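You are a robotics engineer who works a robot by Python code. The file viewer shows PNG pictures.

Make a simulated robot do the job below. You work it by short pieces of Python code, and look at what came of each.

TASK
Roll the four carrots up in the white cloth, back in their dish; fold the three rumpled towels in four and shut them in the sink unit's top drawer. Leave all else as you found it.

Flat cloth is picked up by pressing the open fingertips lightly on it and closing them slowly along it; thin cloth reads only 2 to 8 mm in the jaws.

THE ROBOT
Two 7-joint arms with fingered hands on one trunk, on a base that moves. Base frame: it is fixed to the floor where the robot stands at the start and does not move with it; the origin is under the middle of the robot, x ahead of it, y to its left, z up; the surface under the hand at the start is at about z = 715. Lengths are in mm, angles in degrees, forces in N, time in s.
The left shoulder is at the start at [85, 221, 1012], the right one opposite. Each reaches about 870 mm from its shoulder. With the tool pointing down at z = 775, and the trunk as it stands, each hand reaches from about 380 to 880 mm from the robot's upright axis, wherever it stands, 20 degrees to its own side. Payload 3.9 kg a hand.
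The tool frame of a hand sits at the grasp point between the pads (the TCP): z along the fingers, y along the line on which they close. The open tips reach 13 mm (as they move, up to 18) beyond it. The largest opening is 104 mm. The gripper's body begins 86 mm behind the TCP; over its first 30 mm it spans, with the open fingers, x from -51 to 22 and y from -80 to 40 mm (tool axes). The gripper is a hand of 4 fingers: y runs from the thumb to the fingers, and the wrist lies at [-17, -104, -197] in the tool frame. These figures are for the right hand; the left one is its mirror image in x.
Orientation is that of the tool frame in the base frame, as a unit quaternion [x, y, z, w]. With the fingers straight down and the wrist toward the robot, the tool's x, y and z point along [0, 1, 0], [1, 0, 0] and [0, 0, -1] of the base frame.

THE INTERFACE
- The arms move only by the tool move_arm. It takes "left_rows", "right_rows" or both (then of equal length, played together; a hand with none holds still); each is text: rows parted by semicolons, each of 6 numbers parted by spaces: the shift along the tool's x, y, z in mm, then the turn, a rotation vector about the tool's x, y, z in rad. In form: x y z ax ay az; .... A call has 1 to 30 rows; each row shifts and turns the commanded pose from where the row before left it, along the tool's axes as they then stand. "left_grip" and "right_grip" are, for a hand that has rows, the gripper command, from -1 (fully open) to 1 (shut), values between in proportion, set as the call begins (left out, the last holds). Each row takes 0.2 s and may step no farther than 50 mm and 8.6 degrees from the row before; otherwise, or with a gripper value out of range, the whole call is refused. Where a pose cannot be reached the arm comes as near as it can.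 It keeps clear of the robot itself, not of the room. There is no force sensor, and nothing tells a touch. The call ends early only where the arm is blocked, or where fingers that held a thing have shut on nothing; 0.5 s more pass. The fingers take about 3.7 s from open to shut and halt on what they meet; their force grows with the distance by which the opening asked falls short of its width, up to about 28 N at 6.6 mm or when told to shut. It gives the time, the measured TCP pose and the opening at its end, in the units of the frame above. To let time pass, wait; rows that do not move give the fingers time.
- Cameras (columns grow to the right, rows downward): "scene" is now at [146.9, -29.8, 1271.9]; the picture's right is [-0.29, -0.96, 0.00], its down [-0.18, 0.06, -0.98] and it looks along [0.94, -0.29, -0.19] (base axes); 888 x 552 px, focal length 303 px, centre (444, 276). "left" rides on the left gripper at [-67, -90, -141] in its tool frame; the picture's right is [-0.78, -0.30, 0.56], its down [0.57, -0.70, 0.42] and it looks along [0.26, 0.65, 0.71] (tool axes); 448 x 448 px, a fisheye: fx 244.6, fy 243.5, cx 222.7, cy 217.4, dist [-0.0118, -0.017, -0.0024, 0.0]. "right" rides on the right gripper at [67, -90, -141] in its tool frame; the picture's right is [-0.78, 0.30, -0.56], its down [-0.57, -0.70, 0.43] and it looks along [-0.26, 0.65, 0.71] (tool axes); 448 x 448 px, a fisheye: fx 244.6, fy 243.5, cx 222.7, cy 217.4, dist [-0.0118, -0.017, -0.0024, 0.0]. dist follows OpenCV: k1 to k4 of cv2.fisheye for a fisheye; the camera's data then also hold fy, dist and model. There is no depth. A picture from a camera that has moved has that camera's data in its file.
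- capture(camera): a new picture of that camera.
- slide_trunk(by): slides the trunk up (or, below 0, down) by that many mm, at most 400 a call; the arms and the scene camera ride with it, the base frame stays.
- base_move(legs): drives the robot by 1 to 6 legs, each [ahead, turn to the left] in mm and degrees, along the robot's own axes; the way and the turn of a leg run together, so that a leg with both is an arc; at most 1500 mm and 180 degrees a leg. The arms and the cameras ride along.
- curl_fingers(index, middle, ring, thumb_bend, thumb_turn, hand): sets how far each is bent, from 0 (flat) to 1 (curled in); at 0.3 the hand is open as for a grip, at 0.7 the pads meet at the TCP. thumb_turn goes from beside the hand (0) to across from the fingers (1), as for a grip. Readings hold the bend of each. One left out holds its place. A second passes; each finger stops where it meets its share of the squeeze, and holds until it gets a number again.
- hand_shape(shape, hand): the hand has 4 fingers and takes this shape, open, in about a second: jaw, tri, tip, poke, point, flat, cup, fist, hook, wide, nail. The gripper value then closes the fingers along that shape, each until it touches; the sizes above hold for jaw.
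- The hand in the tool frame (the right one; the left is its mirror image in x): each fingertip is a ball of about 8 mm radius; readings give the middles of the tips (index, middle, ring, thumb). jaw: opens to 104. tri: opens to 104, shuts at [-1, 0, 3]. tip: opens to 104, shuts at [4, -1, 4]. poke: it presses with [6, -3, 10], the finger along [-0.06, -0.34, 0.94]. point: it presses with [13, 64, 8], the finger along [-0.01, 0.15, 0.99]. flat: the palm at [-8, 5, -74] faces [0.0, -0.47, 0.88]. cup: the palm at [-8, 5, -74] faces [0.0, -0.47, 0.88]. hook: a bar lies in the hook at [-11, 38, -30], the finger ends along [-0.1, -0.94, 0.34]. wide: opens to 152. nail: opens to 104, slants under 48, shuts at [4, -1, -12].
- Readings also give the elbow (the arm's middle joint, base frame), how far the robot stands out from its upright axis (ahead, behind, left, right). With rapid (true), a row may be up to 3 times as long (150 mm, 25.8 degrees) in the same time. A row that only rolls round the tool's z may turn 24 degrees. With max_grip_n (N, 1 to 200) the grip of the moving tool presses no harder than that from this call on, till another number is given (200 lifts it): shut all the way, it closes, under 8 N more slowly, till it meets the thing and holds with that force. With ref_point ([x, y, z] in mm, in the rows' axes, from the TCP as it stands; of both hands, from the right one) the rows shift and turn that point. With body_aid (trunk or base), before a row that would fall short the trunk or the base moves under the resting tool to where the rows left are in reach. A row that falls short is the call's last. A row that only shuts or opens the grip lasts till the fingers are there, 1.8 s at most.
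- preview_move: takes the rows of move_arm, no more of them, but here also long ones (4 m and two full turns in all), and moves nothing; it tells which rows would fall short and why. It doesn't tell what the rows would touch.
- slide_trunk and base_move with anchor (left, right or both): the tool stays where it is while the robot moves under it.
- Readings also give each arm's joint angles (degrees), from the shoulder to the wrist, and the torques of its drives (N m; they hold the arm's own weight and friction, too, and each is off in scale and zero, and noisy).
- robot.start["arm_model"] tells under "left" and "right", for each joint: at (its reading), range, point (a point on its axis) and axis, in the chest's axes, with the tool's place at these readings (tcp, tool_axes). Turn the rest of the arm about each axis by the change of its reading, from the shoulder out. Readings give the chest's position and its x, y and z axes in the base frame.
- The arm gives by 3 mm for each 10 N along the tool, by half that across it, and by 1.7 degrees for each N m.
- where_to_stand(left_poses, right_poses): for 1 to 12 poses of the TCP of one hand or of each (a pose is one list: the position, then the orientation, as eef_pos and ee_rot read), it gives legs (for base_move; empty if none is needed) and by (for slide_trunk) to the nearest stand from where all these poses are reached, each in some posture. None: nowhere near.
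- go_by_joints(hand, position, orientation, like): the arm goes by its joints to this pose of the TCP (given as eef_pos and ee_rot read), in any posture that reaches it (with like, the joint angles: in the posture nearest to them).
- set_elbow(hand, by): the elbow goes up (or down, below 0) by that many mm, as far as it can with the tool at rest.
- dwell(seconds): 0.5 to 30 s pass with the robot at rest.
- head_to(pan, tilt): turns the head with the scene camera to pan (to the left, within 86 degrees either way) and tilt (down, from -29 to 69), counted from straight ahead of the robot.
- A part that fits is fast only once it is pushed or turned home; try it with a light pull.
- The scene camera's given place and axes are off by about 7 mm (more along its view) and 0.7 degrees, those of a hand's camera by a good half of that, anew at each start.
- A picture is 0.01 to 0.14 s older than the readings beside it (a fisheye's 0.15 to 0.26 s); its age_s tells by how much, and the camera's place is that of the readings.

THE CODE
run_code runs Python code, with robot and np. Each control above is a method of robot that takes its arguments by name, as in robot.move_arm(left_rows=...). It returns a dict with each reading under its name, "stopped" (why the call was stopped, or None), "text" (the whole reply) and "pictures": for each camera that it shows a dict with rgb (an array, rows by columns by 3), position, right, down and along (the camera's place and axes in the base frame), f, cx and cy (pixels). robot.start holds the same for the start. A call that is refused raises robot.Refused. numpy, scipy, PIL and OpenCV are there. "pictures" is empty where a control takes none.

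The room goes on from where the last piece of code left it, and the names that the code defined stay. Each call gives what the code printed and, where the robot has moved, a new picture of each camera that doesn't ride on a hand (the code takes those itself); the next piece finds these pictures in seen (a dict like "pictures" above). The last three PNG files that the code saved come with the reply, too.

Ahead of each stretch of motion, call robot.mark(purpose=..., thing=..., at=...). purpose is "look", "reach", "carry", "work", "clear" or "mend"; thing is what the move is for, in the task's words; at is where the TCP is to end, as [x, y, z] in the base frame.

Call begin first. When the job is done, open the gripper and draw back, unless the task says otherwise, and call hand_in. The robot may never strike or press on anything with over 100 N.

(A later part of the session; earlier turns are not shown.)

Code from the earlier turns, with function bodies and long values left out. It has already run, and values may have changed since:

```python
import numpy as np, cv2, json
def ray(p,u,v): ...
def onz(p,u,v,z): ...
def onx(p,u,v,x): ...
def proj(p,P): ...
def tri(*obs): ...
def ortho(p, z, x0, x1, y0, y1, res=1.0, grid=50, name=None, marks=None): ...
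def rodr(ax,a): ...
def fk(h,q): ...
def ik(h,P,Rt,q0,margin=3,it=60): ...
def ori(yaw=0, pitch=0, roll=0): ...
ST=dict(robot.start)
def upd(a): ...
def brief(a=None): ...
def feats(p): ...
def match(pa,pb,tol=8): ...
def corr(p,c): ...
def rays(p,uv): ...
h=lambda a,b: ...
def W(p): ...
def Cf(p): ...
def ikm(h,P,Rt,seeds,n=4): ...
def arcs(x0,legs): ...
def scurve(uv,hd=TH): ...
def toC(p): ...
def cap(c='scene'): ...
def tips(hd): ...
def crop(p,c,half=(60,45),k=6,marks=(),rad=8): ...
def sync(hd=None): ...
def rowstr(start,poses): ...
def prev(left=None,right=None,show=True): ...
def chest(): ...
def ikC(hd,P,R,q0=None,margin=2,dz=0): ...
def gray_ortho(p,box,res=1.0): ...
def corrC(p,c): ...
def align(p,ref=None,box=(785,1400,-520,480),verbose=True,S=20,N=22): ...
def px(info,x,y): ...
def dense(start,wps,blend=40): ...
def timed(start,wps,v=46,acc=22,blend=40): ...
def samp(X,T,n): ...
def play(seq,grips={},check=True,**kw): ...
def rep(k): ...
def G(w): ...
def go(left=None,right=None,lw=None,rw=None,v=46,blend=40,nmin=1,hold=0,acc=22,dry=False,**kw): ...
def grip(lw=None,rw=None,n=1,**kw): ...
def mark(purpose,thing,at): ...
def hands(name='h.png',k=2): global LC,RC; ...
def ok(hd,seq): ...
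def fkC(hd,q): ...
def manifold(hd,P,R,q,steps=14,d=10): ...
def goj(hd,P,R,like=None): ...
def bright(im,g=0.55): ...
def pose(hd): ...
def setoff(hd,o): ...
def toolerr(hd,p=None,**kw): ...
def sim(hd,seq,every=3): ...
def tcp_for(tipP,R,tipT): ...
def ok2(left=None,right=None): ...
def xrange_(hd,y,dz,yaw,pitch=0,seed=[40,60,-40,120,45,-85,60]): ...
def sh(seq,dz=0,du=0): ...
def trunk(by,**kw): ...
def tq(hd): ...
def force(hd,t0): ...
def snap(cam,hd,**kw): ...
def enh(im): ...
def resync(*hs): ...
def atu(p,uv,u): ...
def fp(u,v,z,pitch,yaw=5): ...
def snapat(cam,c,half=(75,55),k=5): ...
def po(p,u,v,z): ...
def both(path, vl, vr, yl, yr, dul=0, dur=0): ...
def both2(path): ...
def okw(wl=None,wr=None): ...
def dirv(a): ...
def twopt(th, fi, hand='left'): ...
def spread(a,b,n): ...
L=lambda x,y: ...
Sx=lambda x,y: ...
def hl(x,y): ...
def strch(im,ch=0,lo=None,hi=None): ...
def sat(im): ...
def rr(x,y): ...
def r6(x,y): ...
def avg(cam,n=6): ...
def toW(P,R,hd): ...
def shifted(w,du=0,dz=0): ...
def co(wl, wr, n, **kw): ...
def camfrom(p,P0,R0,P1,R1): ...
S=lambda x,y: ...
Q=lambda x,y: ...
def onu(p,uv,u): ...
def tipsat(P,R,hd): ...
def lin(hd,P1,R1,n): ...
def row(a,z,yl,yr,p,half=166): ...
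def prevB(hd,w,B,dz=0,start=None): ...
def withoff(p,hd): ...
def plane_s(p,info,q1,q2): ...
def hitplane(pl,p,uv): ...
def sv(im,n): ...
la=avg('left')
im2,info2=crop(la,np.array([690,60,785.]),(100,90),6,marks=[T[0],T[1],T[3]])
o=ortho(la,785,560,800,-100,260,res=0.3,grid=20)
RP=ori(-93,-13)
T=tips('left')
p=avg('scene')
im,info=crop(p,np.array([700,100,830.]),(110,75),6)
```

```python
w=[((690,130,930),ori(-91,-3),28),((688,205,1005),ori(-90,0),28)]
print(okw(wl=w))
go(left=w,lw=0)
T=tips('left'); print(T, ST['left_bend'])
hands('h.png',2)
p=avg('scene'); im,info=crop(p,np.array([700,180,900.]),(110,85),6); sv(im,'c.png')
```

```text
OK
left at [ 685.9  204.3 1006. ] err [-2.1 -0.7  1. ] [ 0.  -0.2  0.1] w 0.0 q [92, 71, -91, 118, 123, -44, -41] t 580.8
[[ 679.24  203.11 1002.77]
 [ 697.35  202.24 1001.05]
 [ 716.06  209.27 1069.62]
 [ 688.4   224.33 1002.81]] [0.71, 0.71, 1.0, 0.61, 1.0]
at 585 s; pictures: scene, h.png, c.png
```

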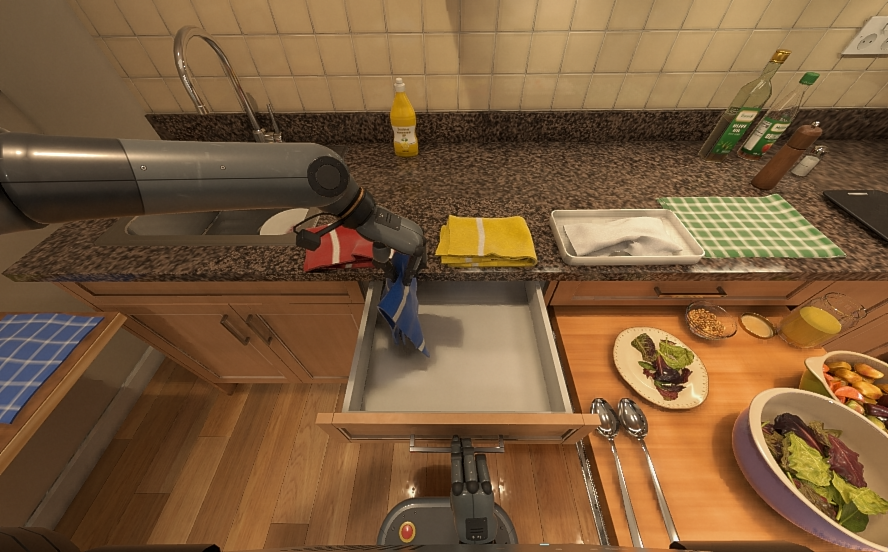

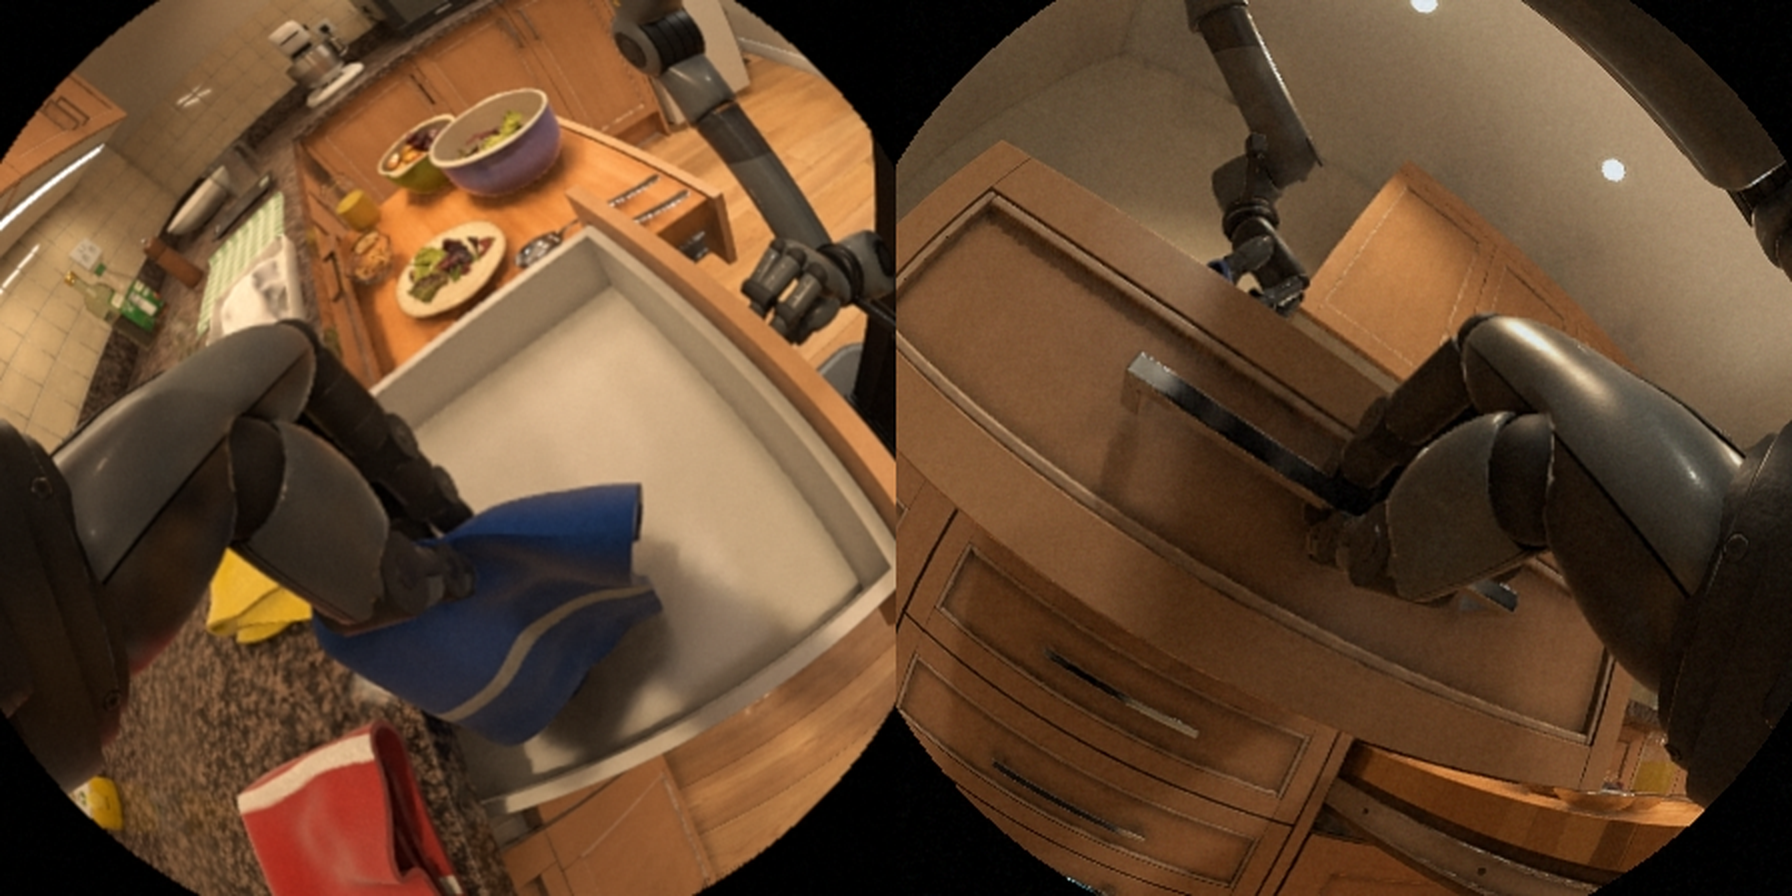

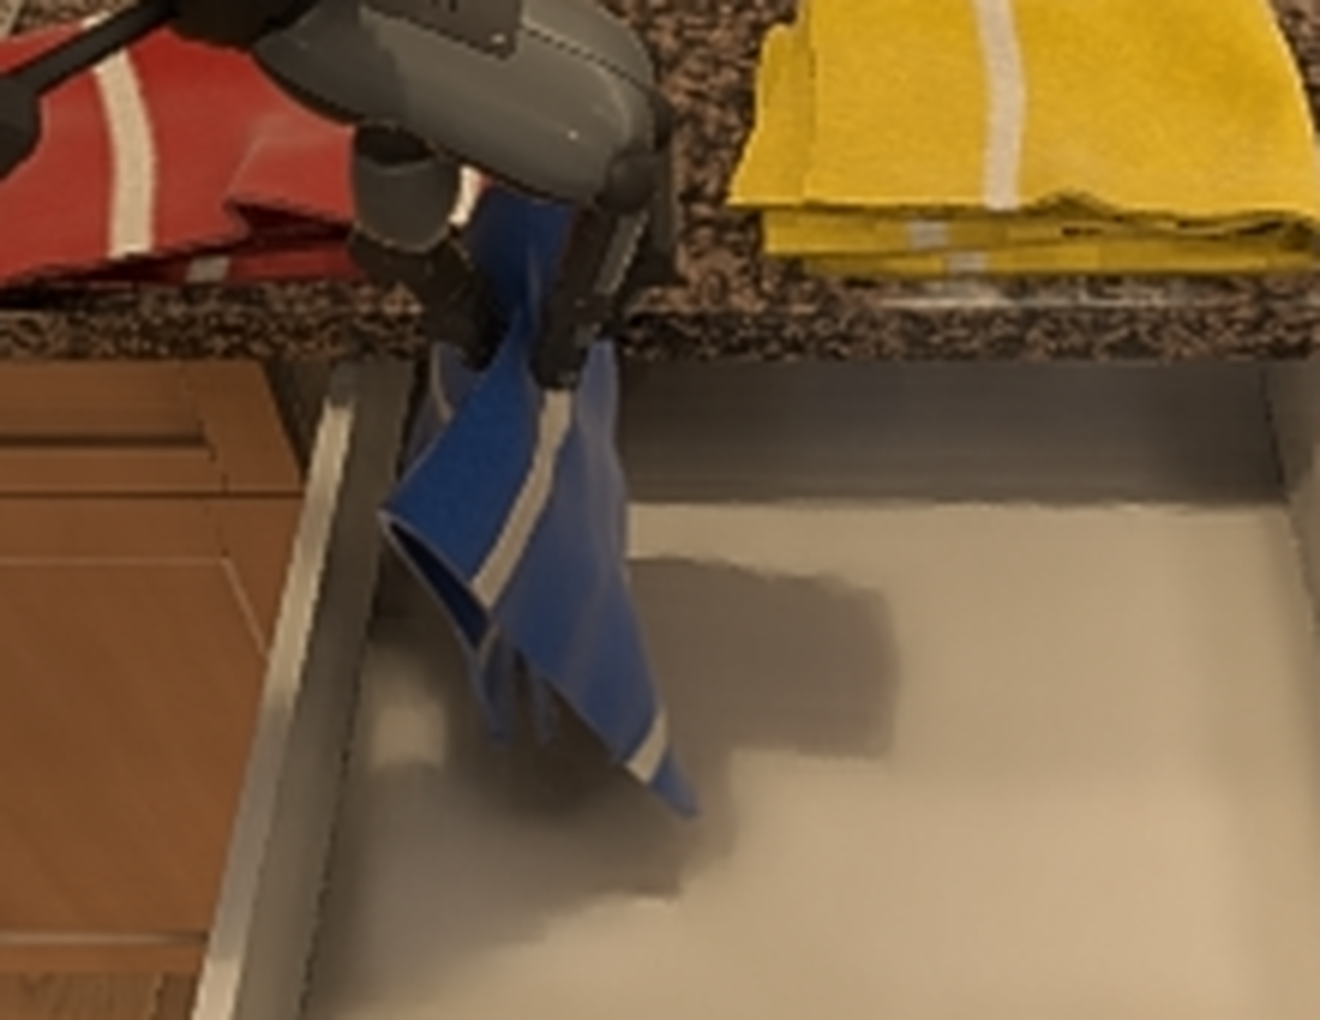

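```python
p=avg('scene',8); p,c=align(p); im,info=crop(p,np.array([680,200,900.]),(50,60),11); sv(bright(im) if False else im,'c.png')
la=avg('left',8); im2,info2=crop(la,np.array([690,215,930.]),(105,85),6); 
a=np.array(im2).astype(float); sv((255*(a/255)**0.6).astype(np.uint8),'c2.png')
print(ST['t'])
```

```text
n 324 med 0.04 c [-0.01 -0.01 -0.   -1.23  0.12 -0.19]
580.8
at 585 s; pictures: c.png, c2.png
```

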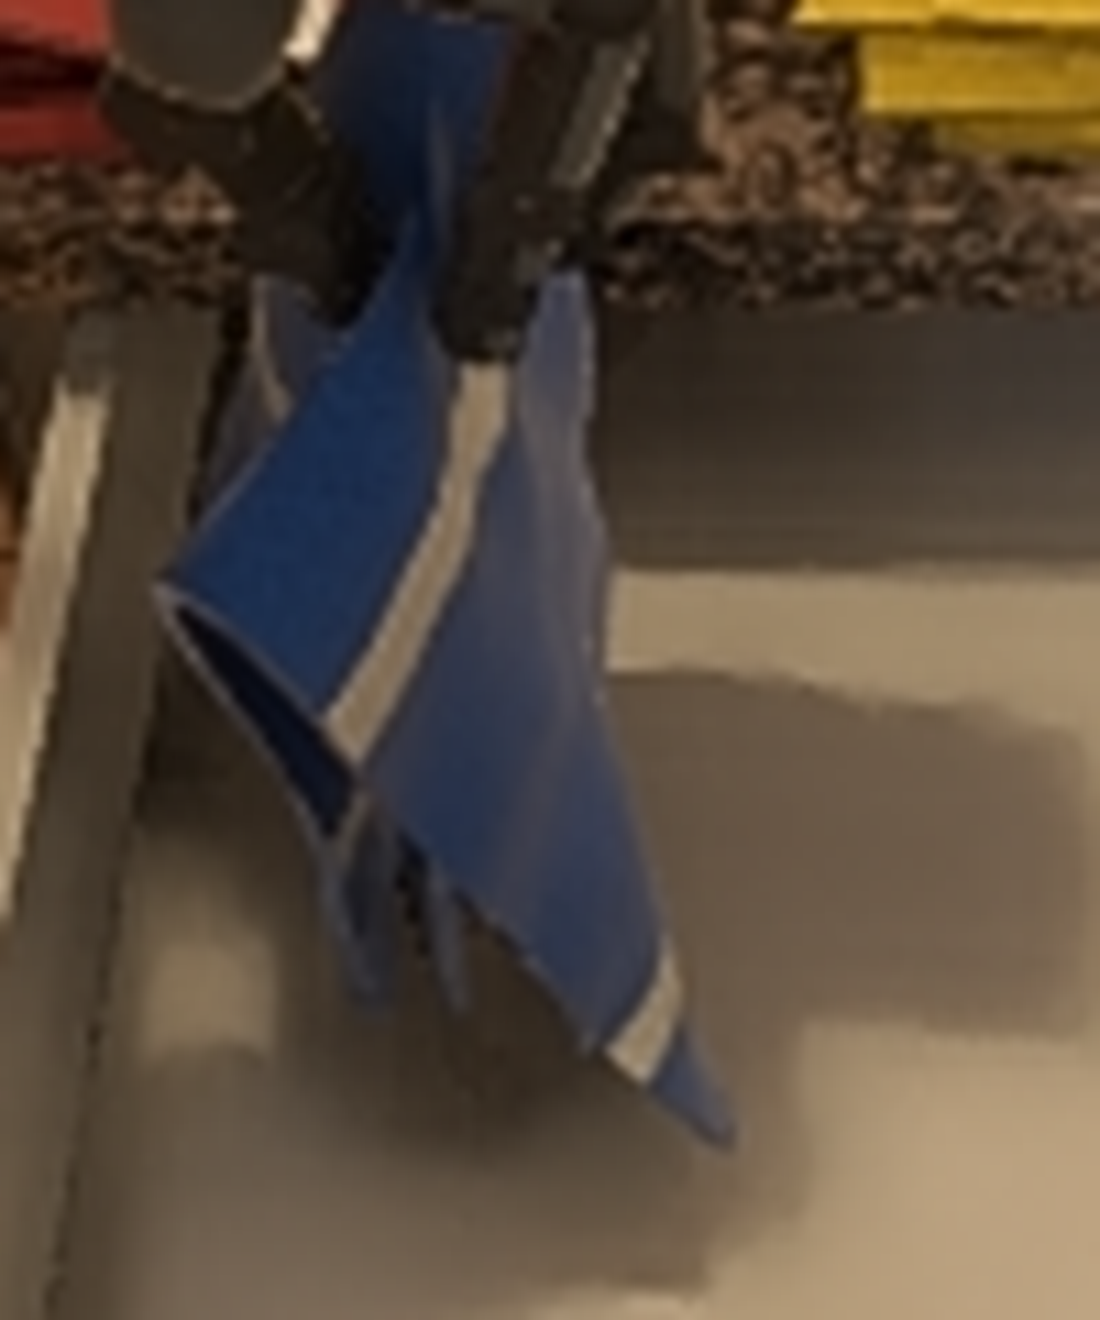

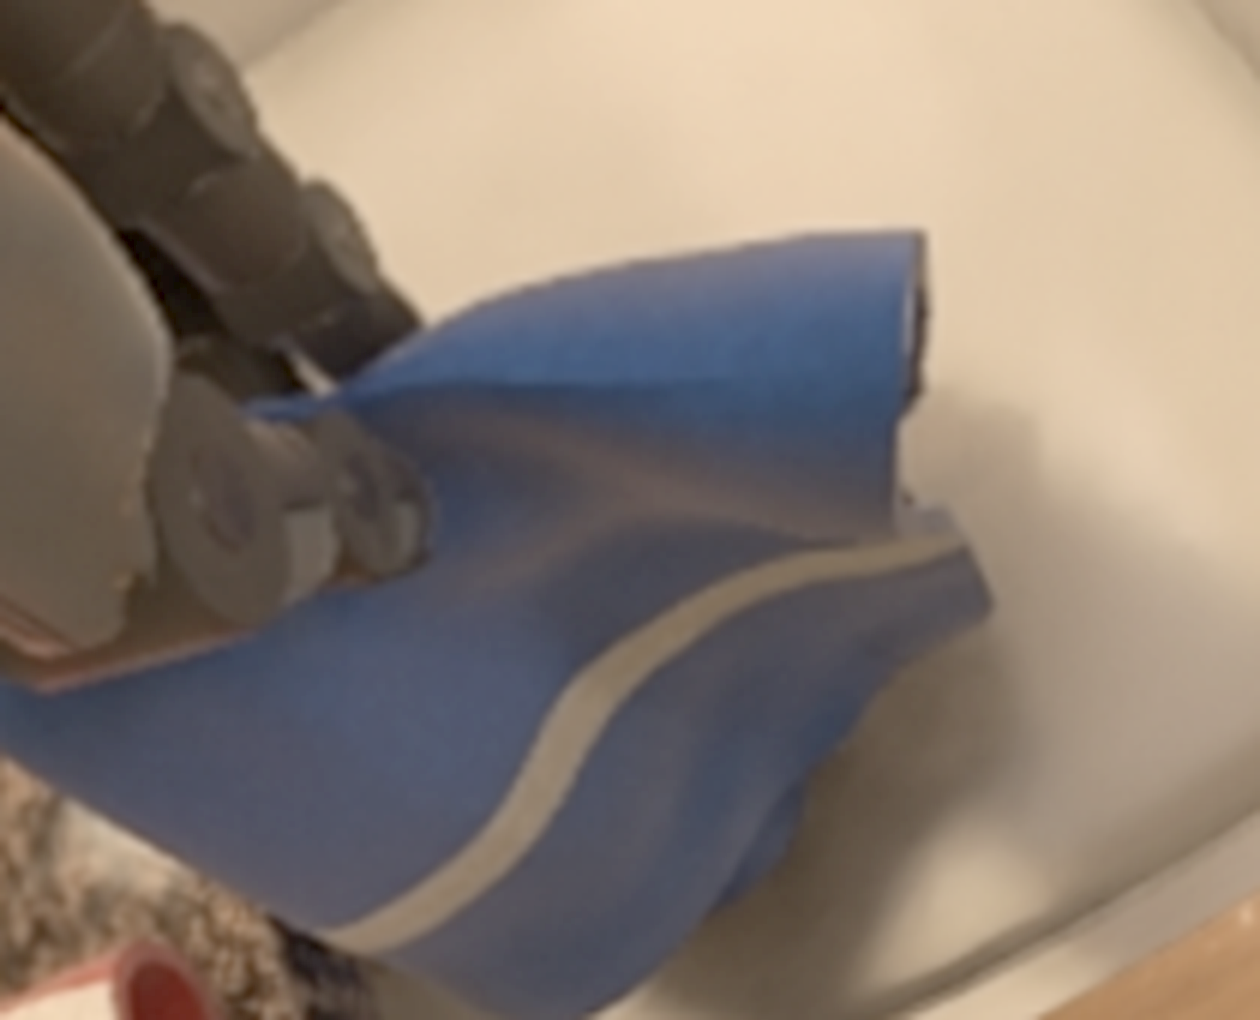

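```python
Pc=np.array([688,212,1003.])
for nm,xy in dict(under=(725,1145),top1=(375,1010),top2=(460,1015),foldn=(160,590),stripeU=(625,1065)).items():
    uv=px(info,*xy)
    print(nm,[ (onz(p,uv[0],uv[1],z).round(), round(np.linalg.norm(onz(p,uv[0],uv[1],z)-Pc))) for z in ((780,800,820,840,860) if nm!='foldn' else (960,980,1000))])
print(tri((p,*px(info,160,590)),(la,*px(info2,920,235))))
print(tri((p,*px(info,375,1010)),(la,*px(info2,990,605))))
```

```text
under [(array([644., 175., 780.]), 230), (array([634., 173., 800.]), 214), (array([624., 172., 820.]), 198), (array([615., 171., 840.]), 183), (array([605., 169., 860.]), 171)]
top1 [(array([674., 250., 780.]), 227), (array([664., 247., 800.]), 207), (array([653., 243., 820.]), 189), (array([643., 239., 840.]), 171), (array([632., 236., 860.]), 155)]
top2 [(array([673., 232., 780.]), 224), (array([663., 229., 800.]), 205), (array([652., 226., 820.]), 187), (array([642., 223., 840.]), 170), (array([631., 220., 860.]), 154)]
foldn [(array([657., 262., 960.]), 73), (array([643., 256., 980.]), 67), (array([ 629.,  250., 1000.]), 70)]
stripeU [(array([662., 197., 780.]), 225), (array([651., 194., 800.]), 207), (array([641., 192., 820.]), 190), (array([631., 190., 840.]), 174), (array([621., 188., 860.]), 160)]
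(array([ 623. ,  243. , 1015.2]), [5.3, 5.3])
(array([654.9, 240.4, 821.4]), [3.3, 3.3])
at 585 s; pictures: none, as the robot has not moved
```

```python
mark('carry','blue towel',(705,35,812))
w1=[((696,256,992),ori(-90,0),18),((699,258,966),ori(-90,0),12),((701,232,948),ori(-90,-4),14),((702,185,922),ori(-90,-11),16)]
w2=[((703,130,880),ori(-90,-18),18),((705,75,838),ori(-90,-24),18),((706,35,812),ori(-90,-25),15)]
print(okw(wl=w1+w2+[((706,12,826),ori(-90,-22)),((700,20,900),ori(-90,-10))]))
go(left=w1,lw=0,blend=14)
hands('h.png',2)
p=avg('scene',3); im,info=crop(p,np.array([700,200,840.]),(80,65),8); sv(im,'c.png')
```

```text
OK
left at [700.8 184.8 922.6] err [-1.2 -0.2  0.6] [ 0.  -0.1  0.1] w 0.0 q [94, 56, -102, 110, 109, -40, -30] t 587.6
at 588 s; pictures: scene, h.png, c.png
```

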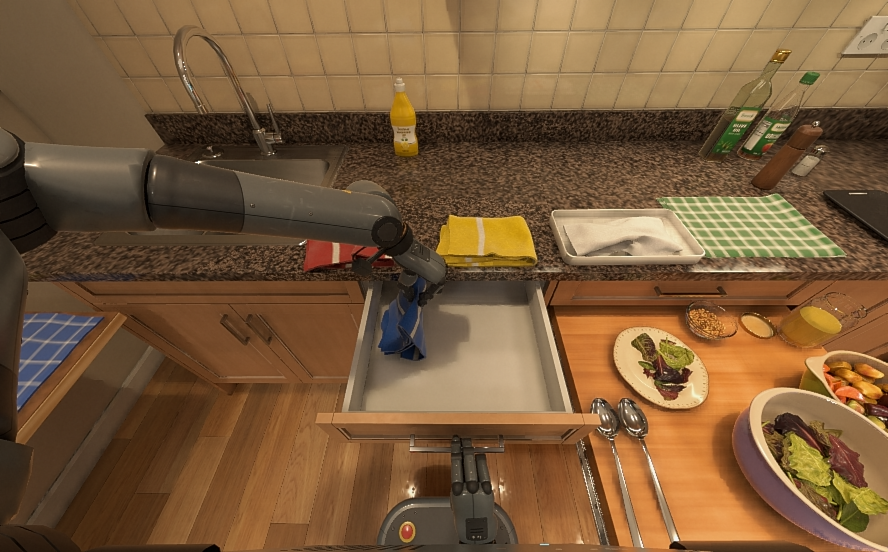

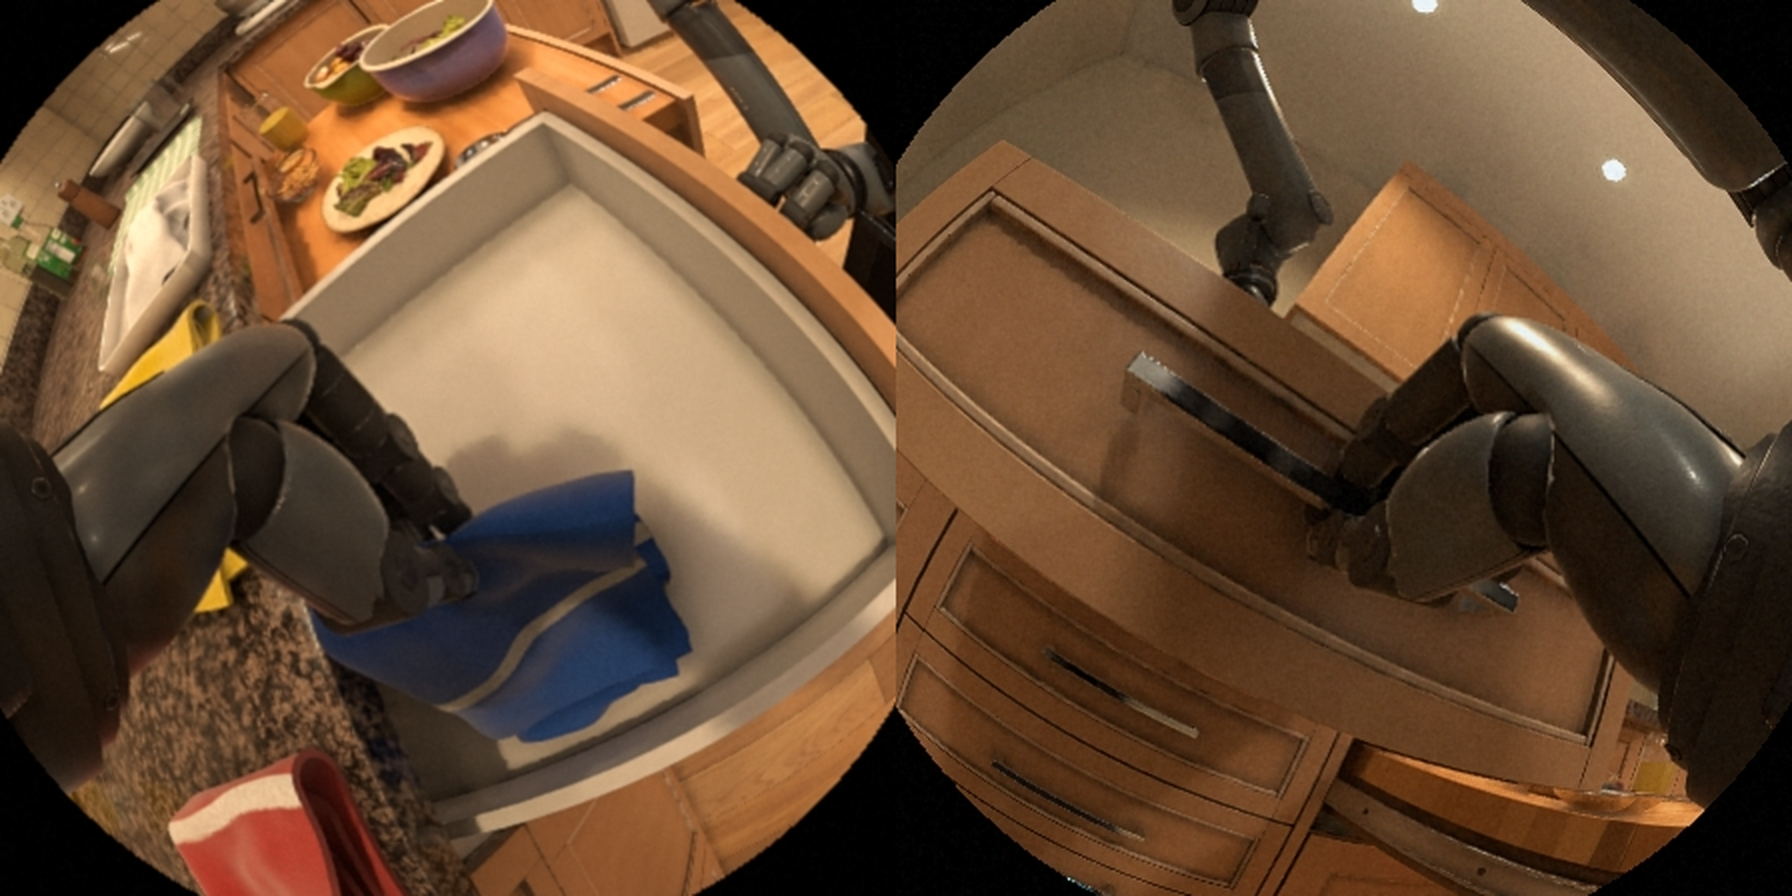

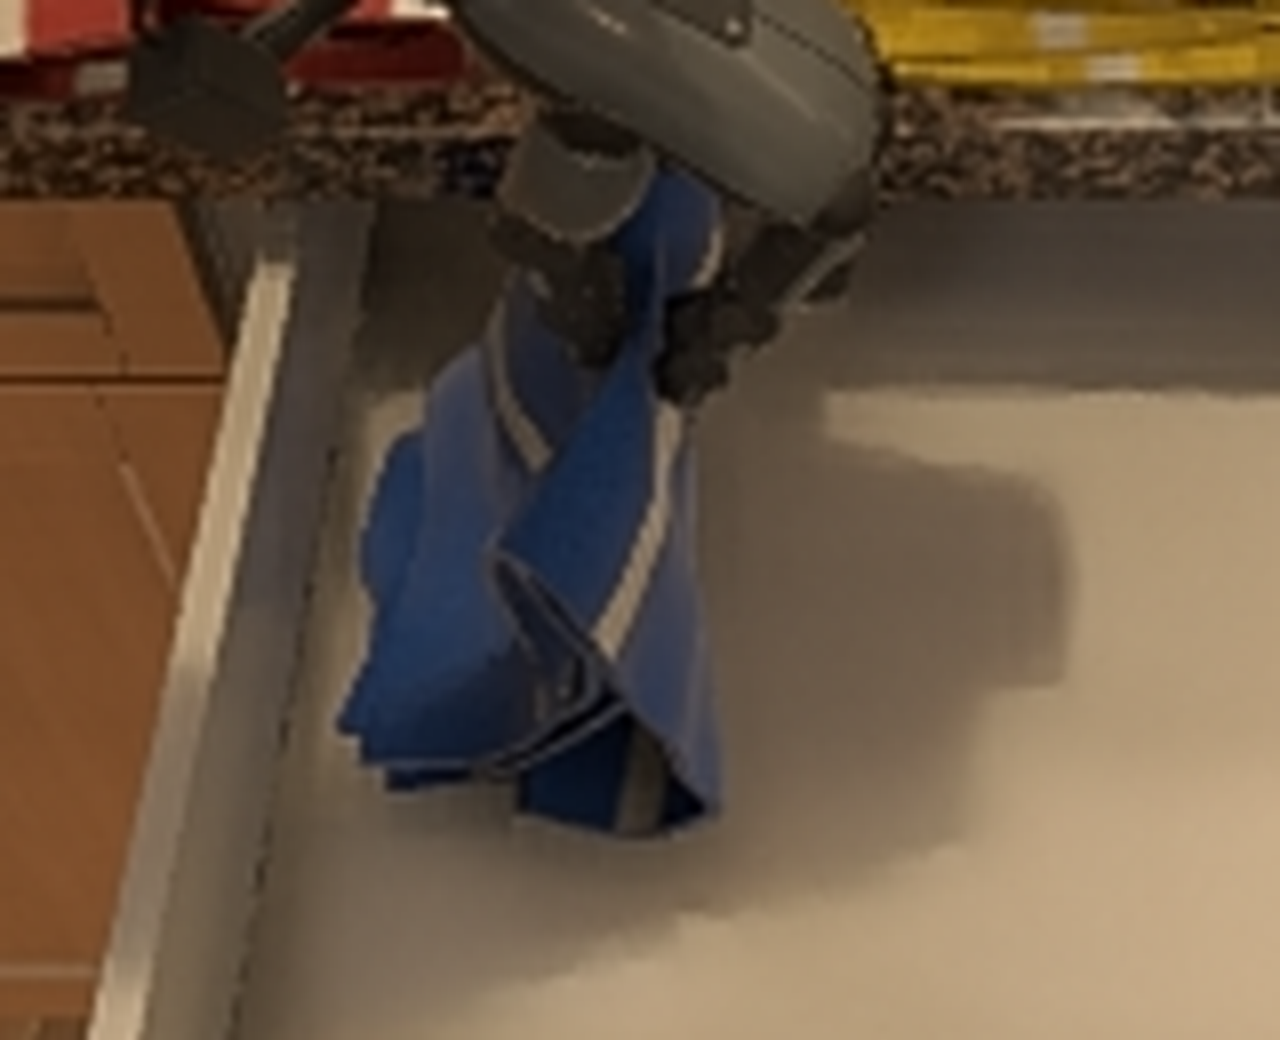

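```python
w2=[((703,135,885),ori(-90,-18),18),((705,92,846),ori(-90,-24),18),((706,68,820),ori(-90,-25),15)]
go(left=w2,lw=0,blend=20)
hands('h.png',2)
p=avg('scene',3); im,info=crop(p,np.array([700,140,800.]),(80,60),8); sv(im,'c.png')
```

```text
left at [704.1  67.4 821. ] err [-1.9 -0.6  1. ] [-0.3 -0.2  0.1] w 0.0 q [91, 20, -108, 84, 100, -44, -14] t 590.5
at 591 s; pictures: scene, h.png, c.png
```

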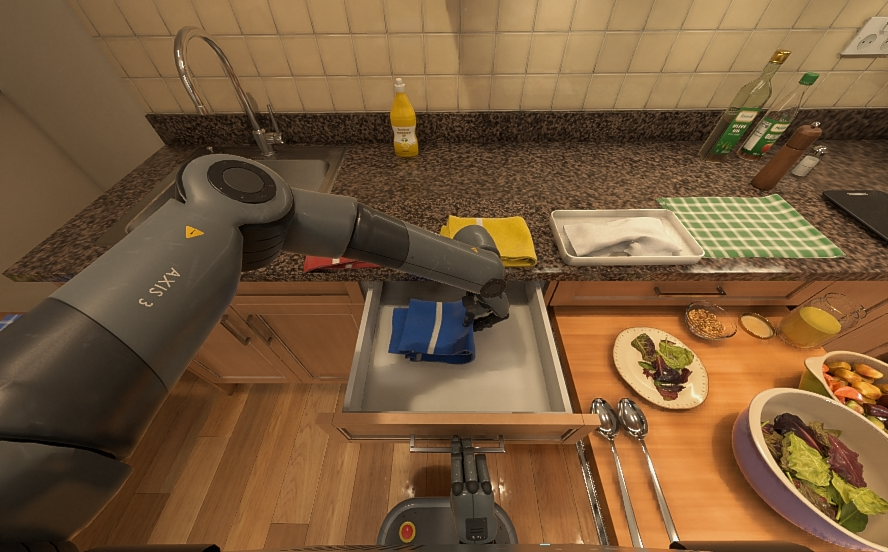

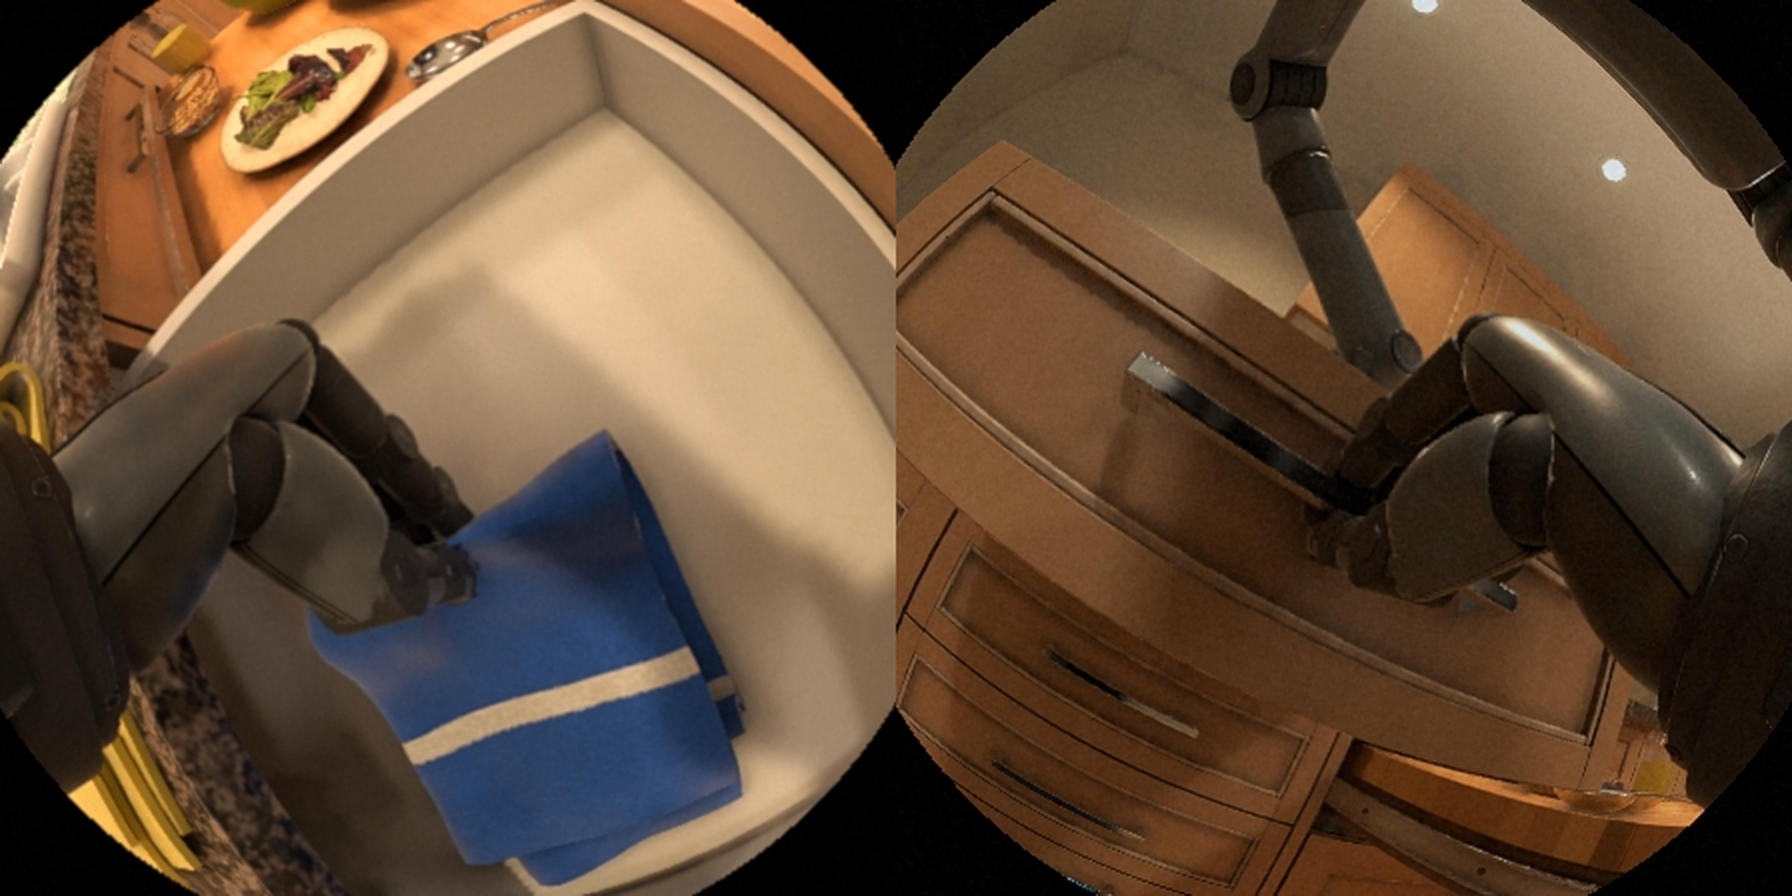

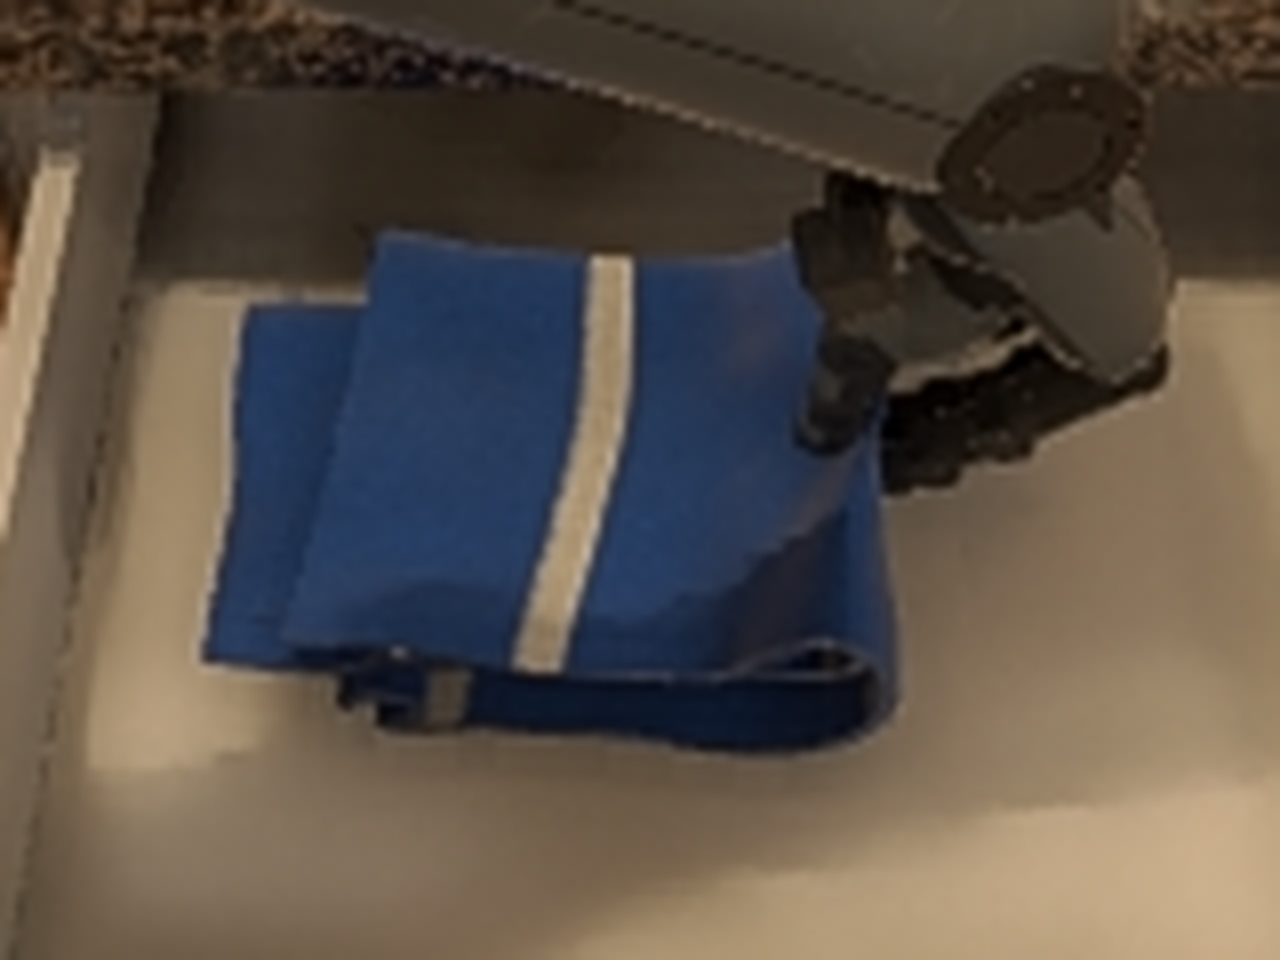

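```python
p=avg('scene',10); p,c=align(p); im,info=crop(p,np.array([650,210,775.]),(28,20),24); a=np.array(im).astype(float); sv((255*(a/255)**0.6).astype(np.uint8),'c.png')
la=avg('left',10); im2,info2=crop(la,np.array([660,200,775.]),(40,45),13); 
a=np.array(im2).astype(float); sv((255*(a/255)**0.6).astype(np.uint8),'c2.png')
o=ortho(p,773,580,830,0,320,res=0.27,grid=20); a=np.array(o).astype(float); sv((255*(a/255)**0.7).astype(np.uint8),'o.png')
```

```text
n 322 med 0.04 c [-0.01 -0.01 -0.01 -1.23  0.25 -0.18]
at 591 s; pictures: c.png, c2.png, o.png
```

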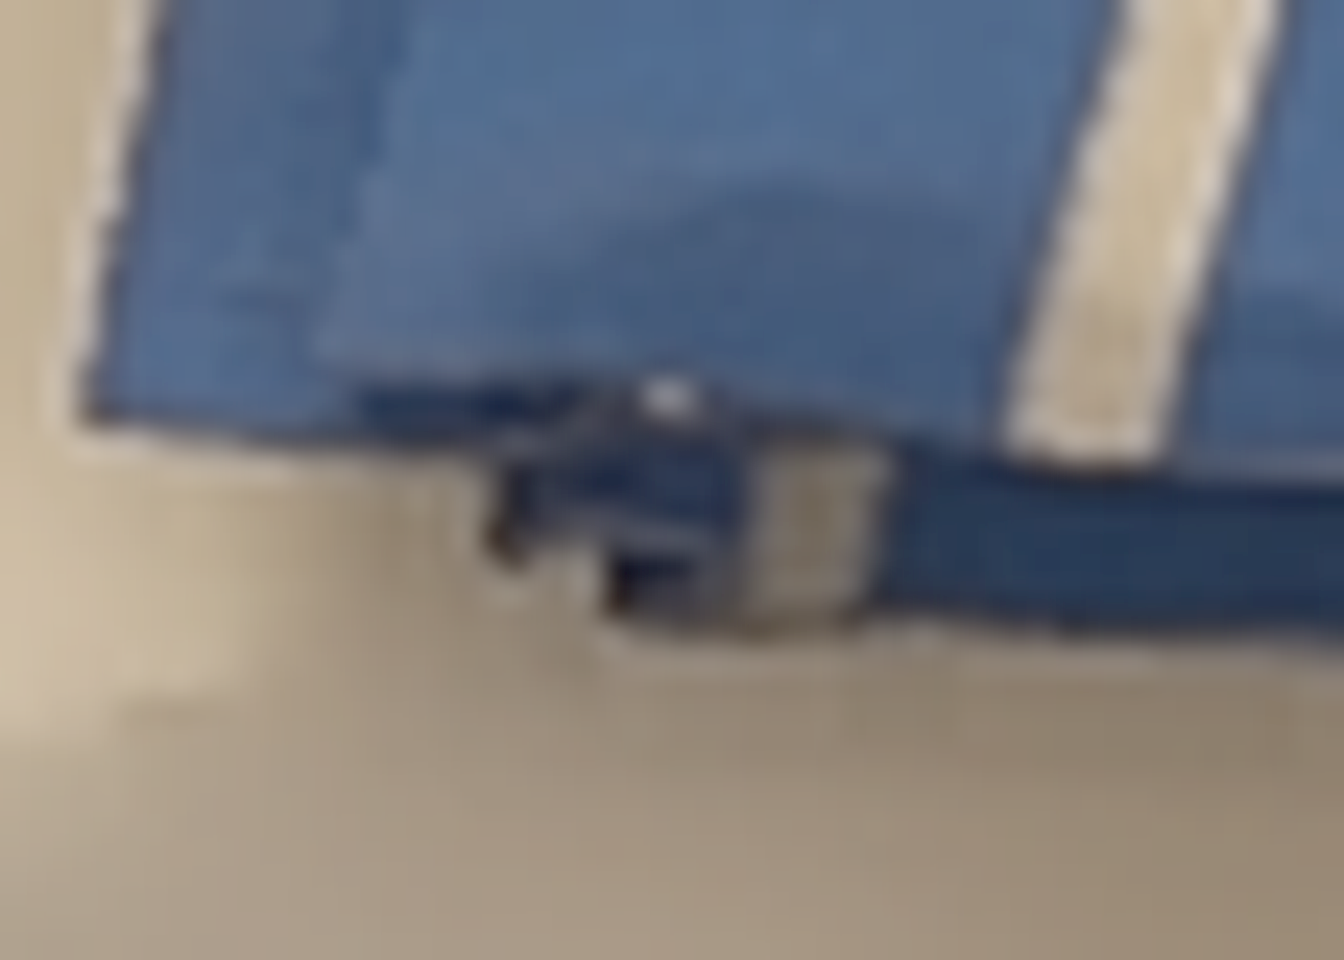

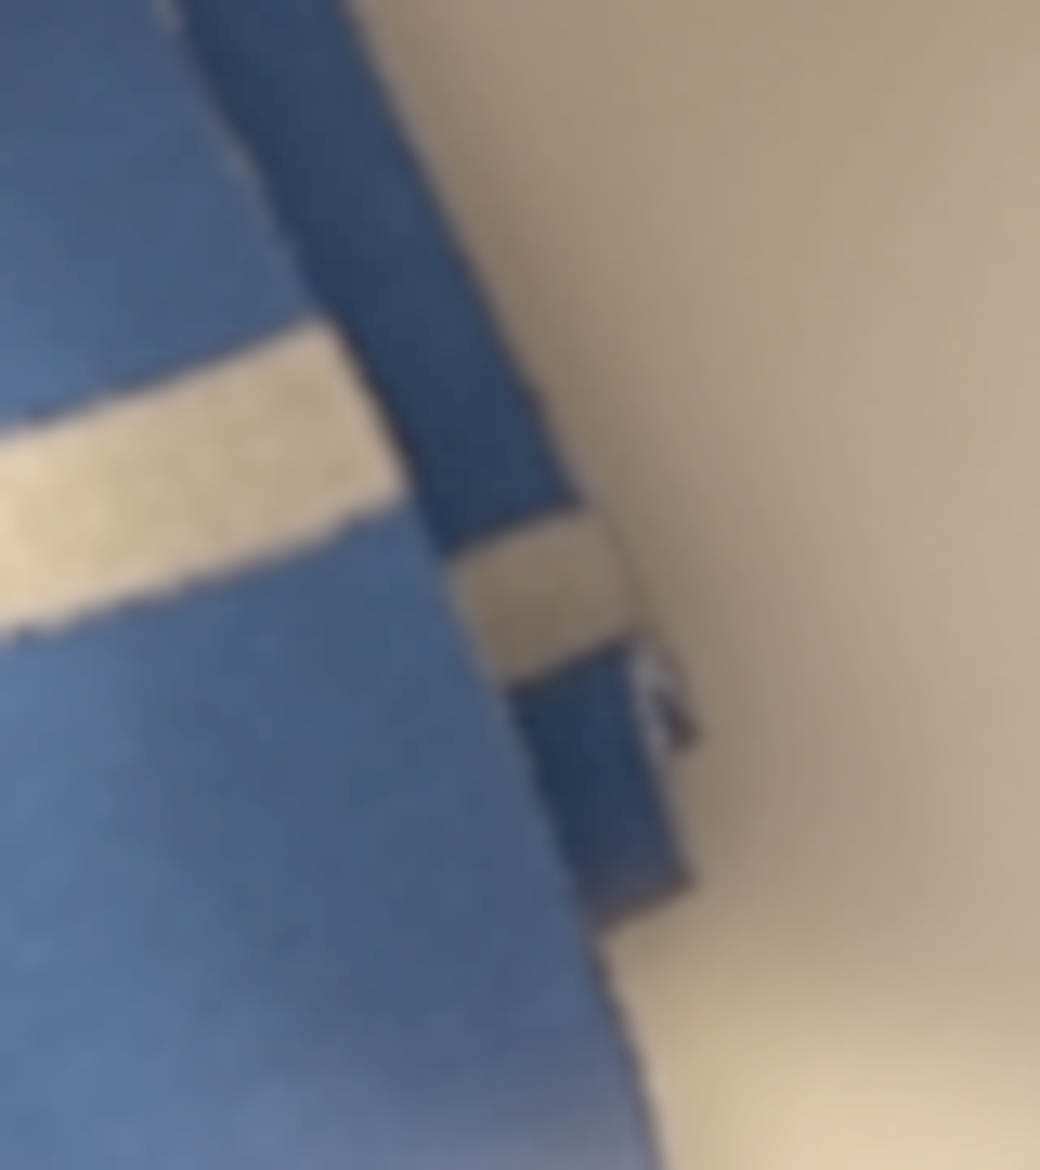

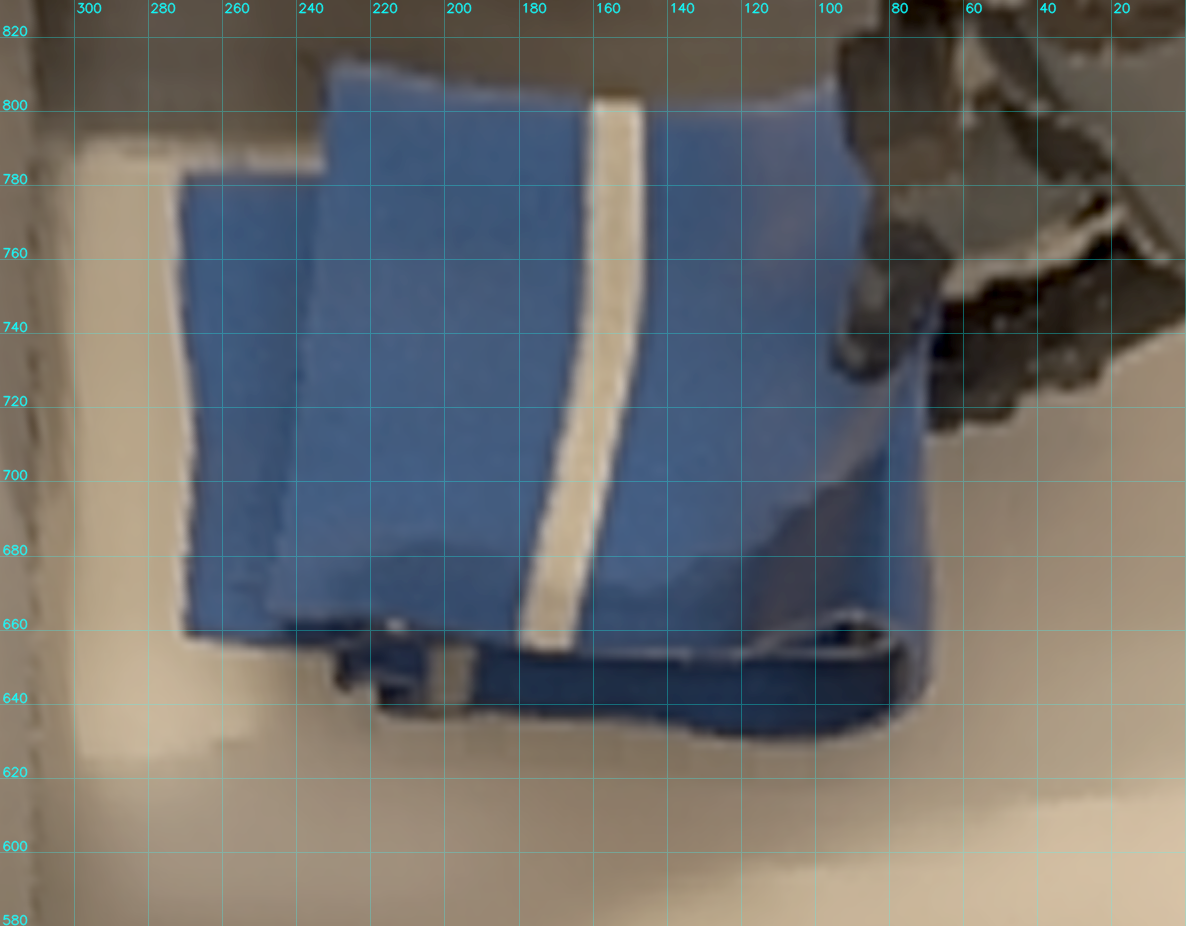

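```python
go(left=[((707,30,818),ori(-90,-22),10)],lw=0)
p=avg('scene',6); p,c=align(p)
o=ortho(p,773,580,830,-60,320,res=0.3,grid=20); a=np.array(o).astype(float); sv((255*(a/255)**0.7).astype(np.uint8),'o.png')
la=avg('left',6); im2,info2=crop(la,np.array([690,140,775.]),(95,100),5); 
a=np.array(im2).astype(float); sv((255*(a/255)**0.6).astype(np.uint8),'c2.png')
```

```text
left at [705.2  29.5 819.1] err [-1.8 -0.5  1.1] [ 0.1 -0.2 -0. ] w 0.0 q [89, 15, -105, 78, 100, -44, -15] t 591.7
n 321 med 0.04 c [-0.02 -0.01 -0.01 -1.19  0.26 -0.19]
at 592 s; pictures: scene, o.png, c2.png
```

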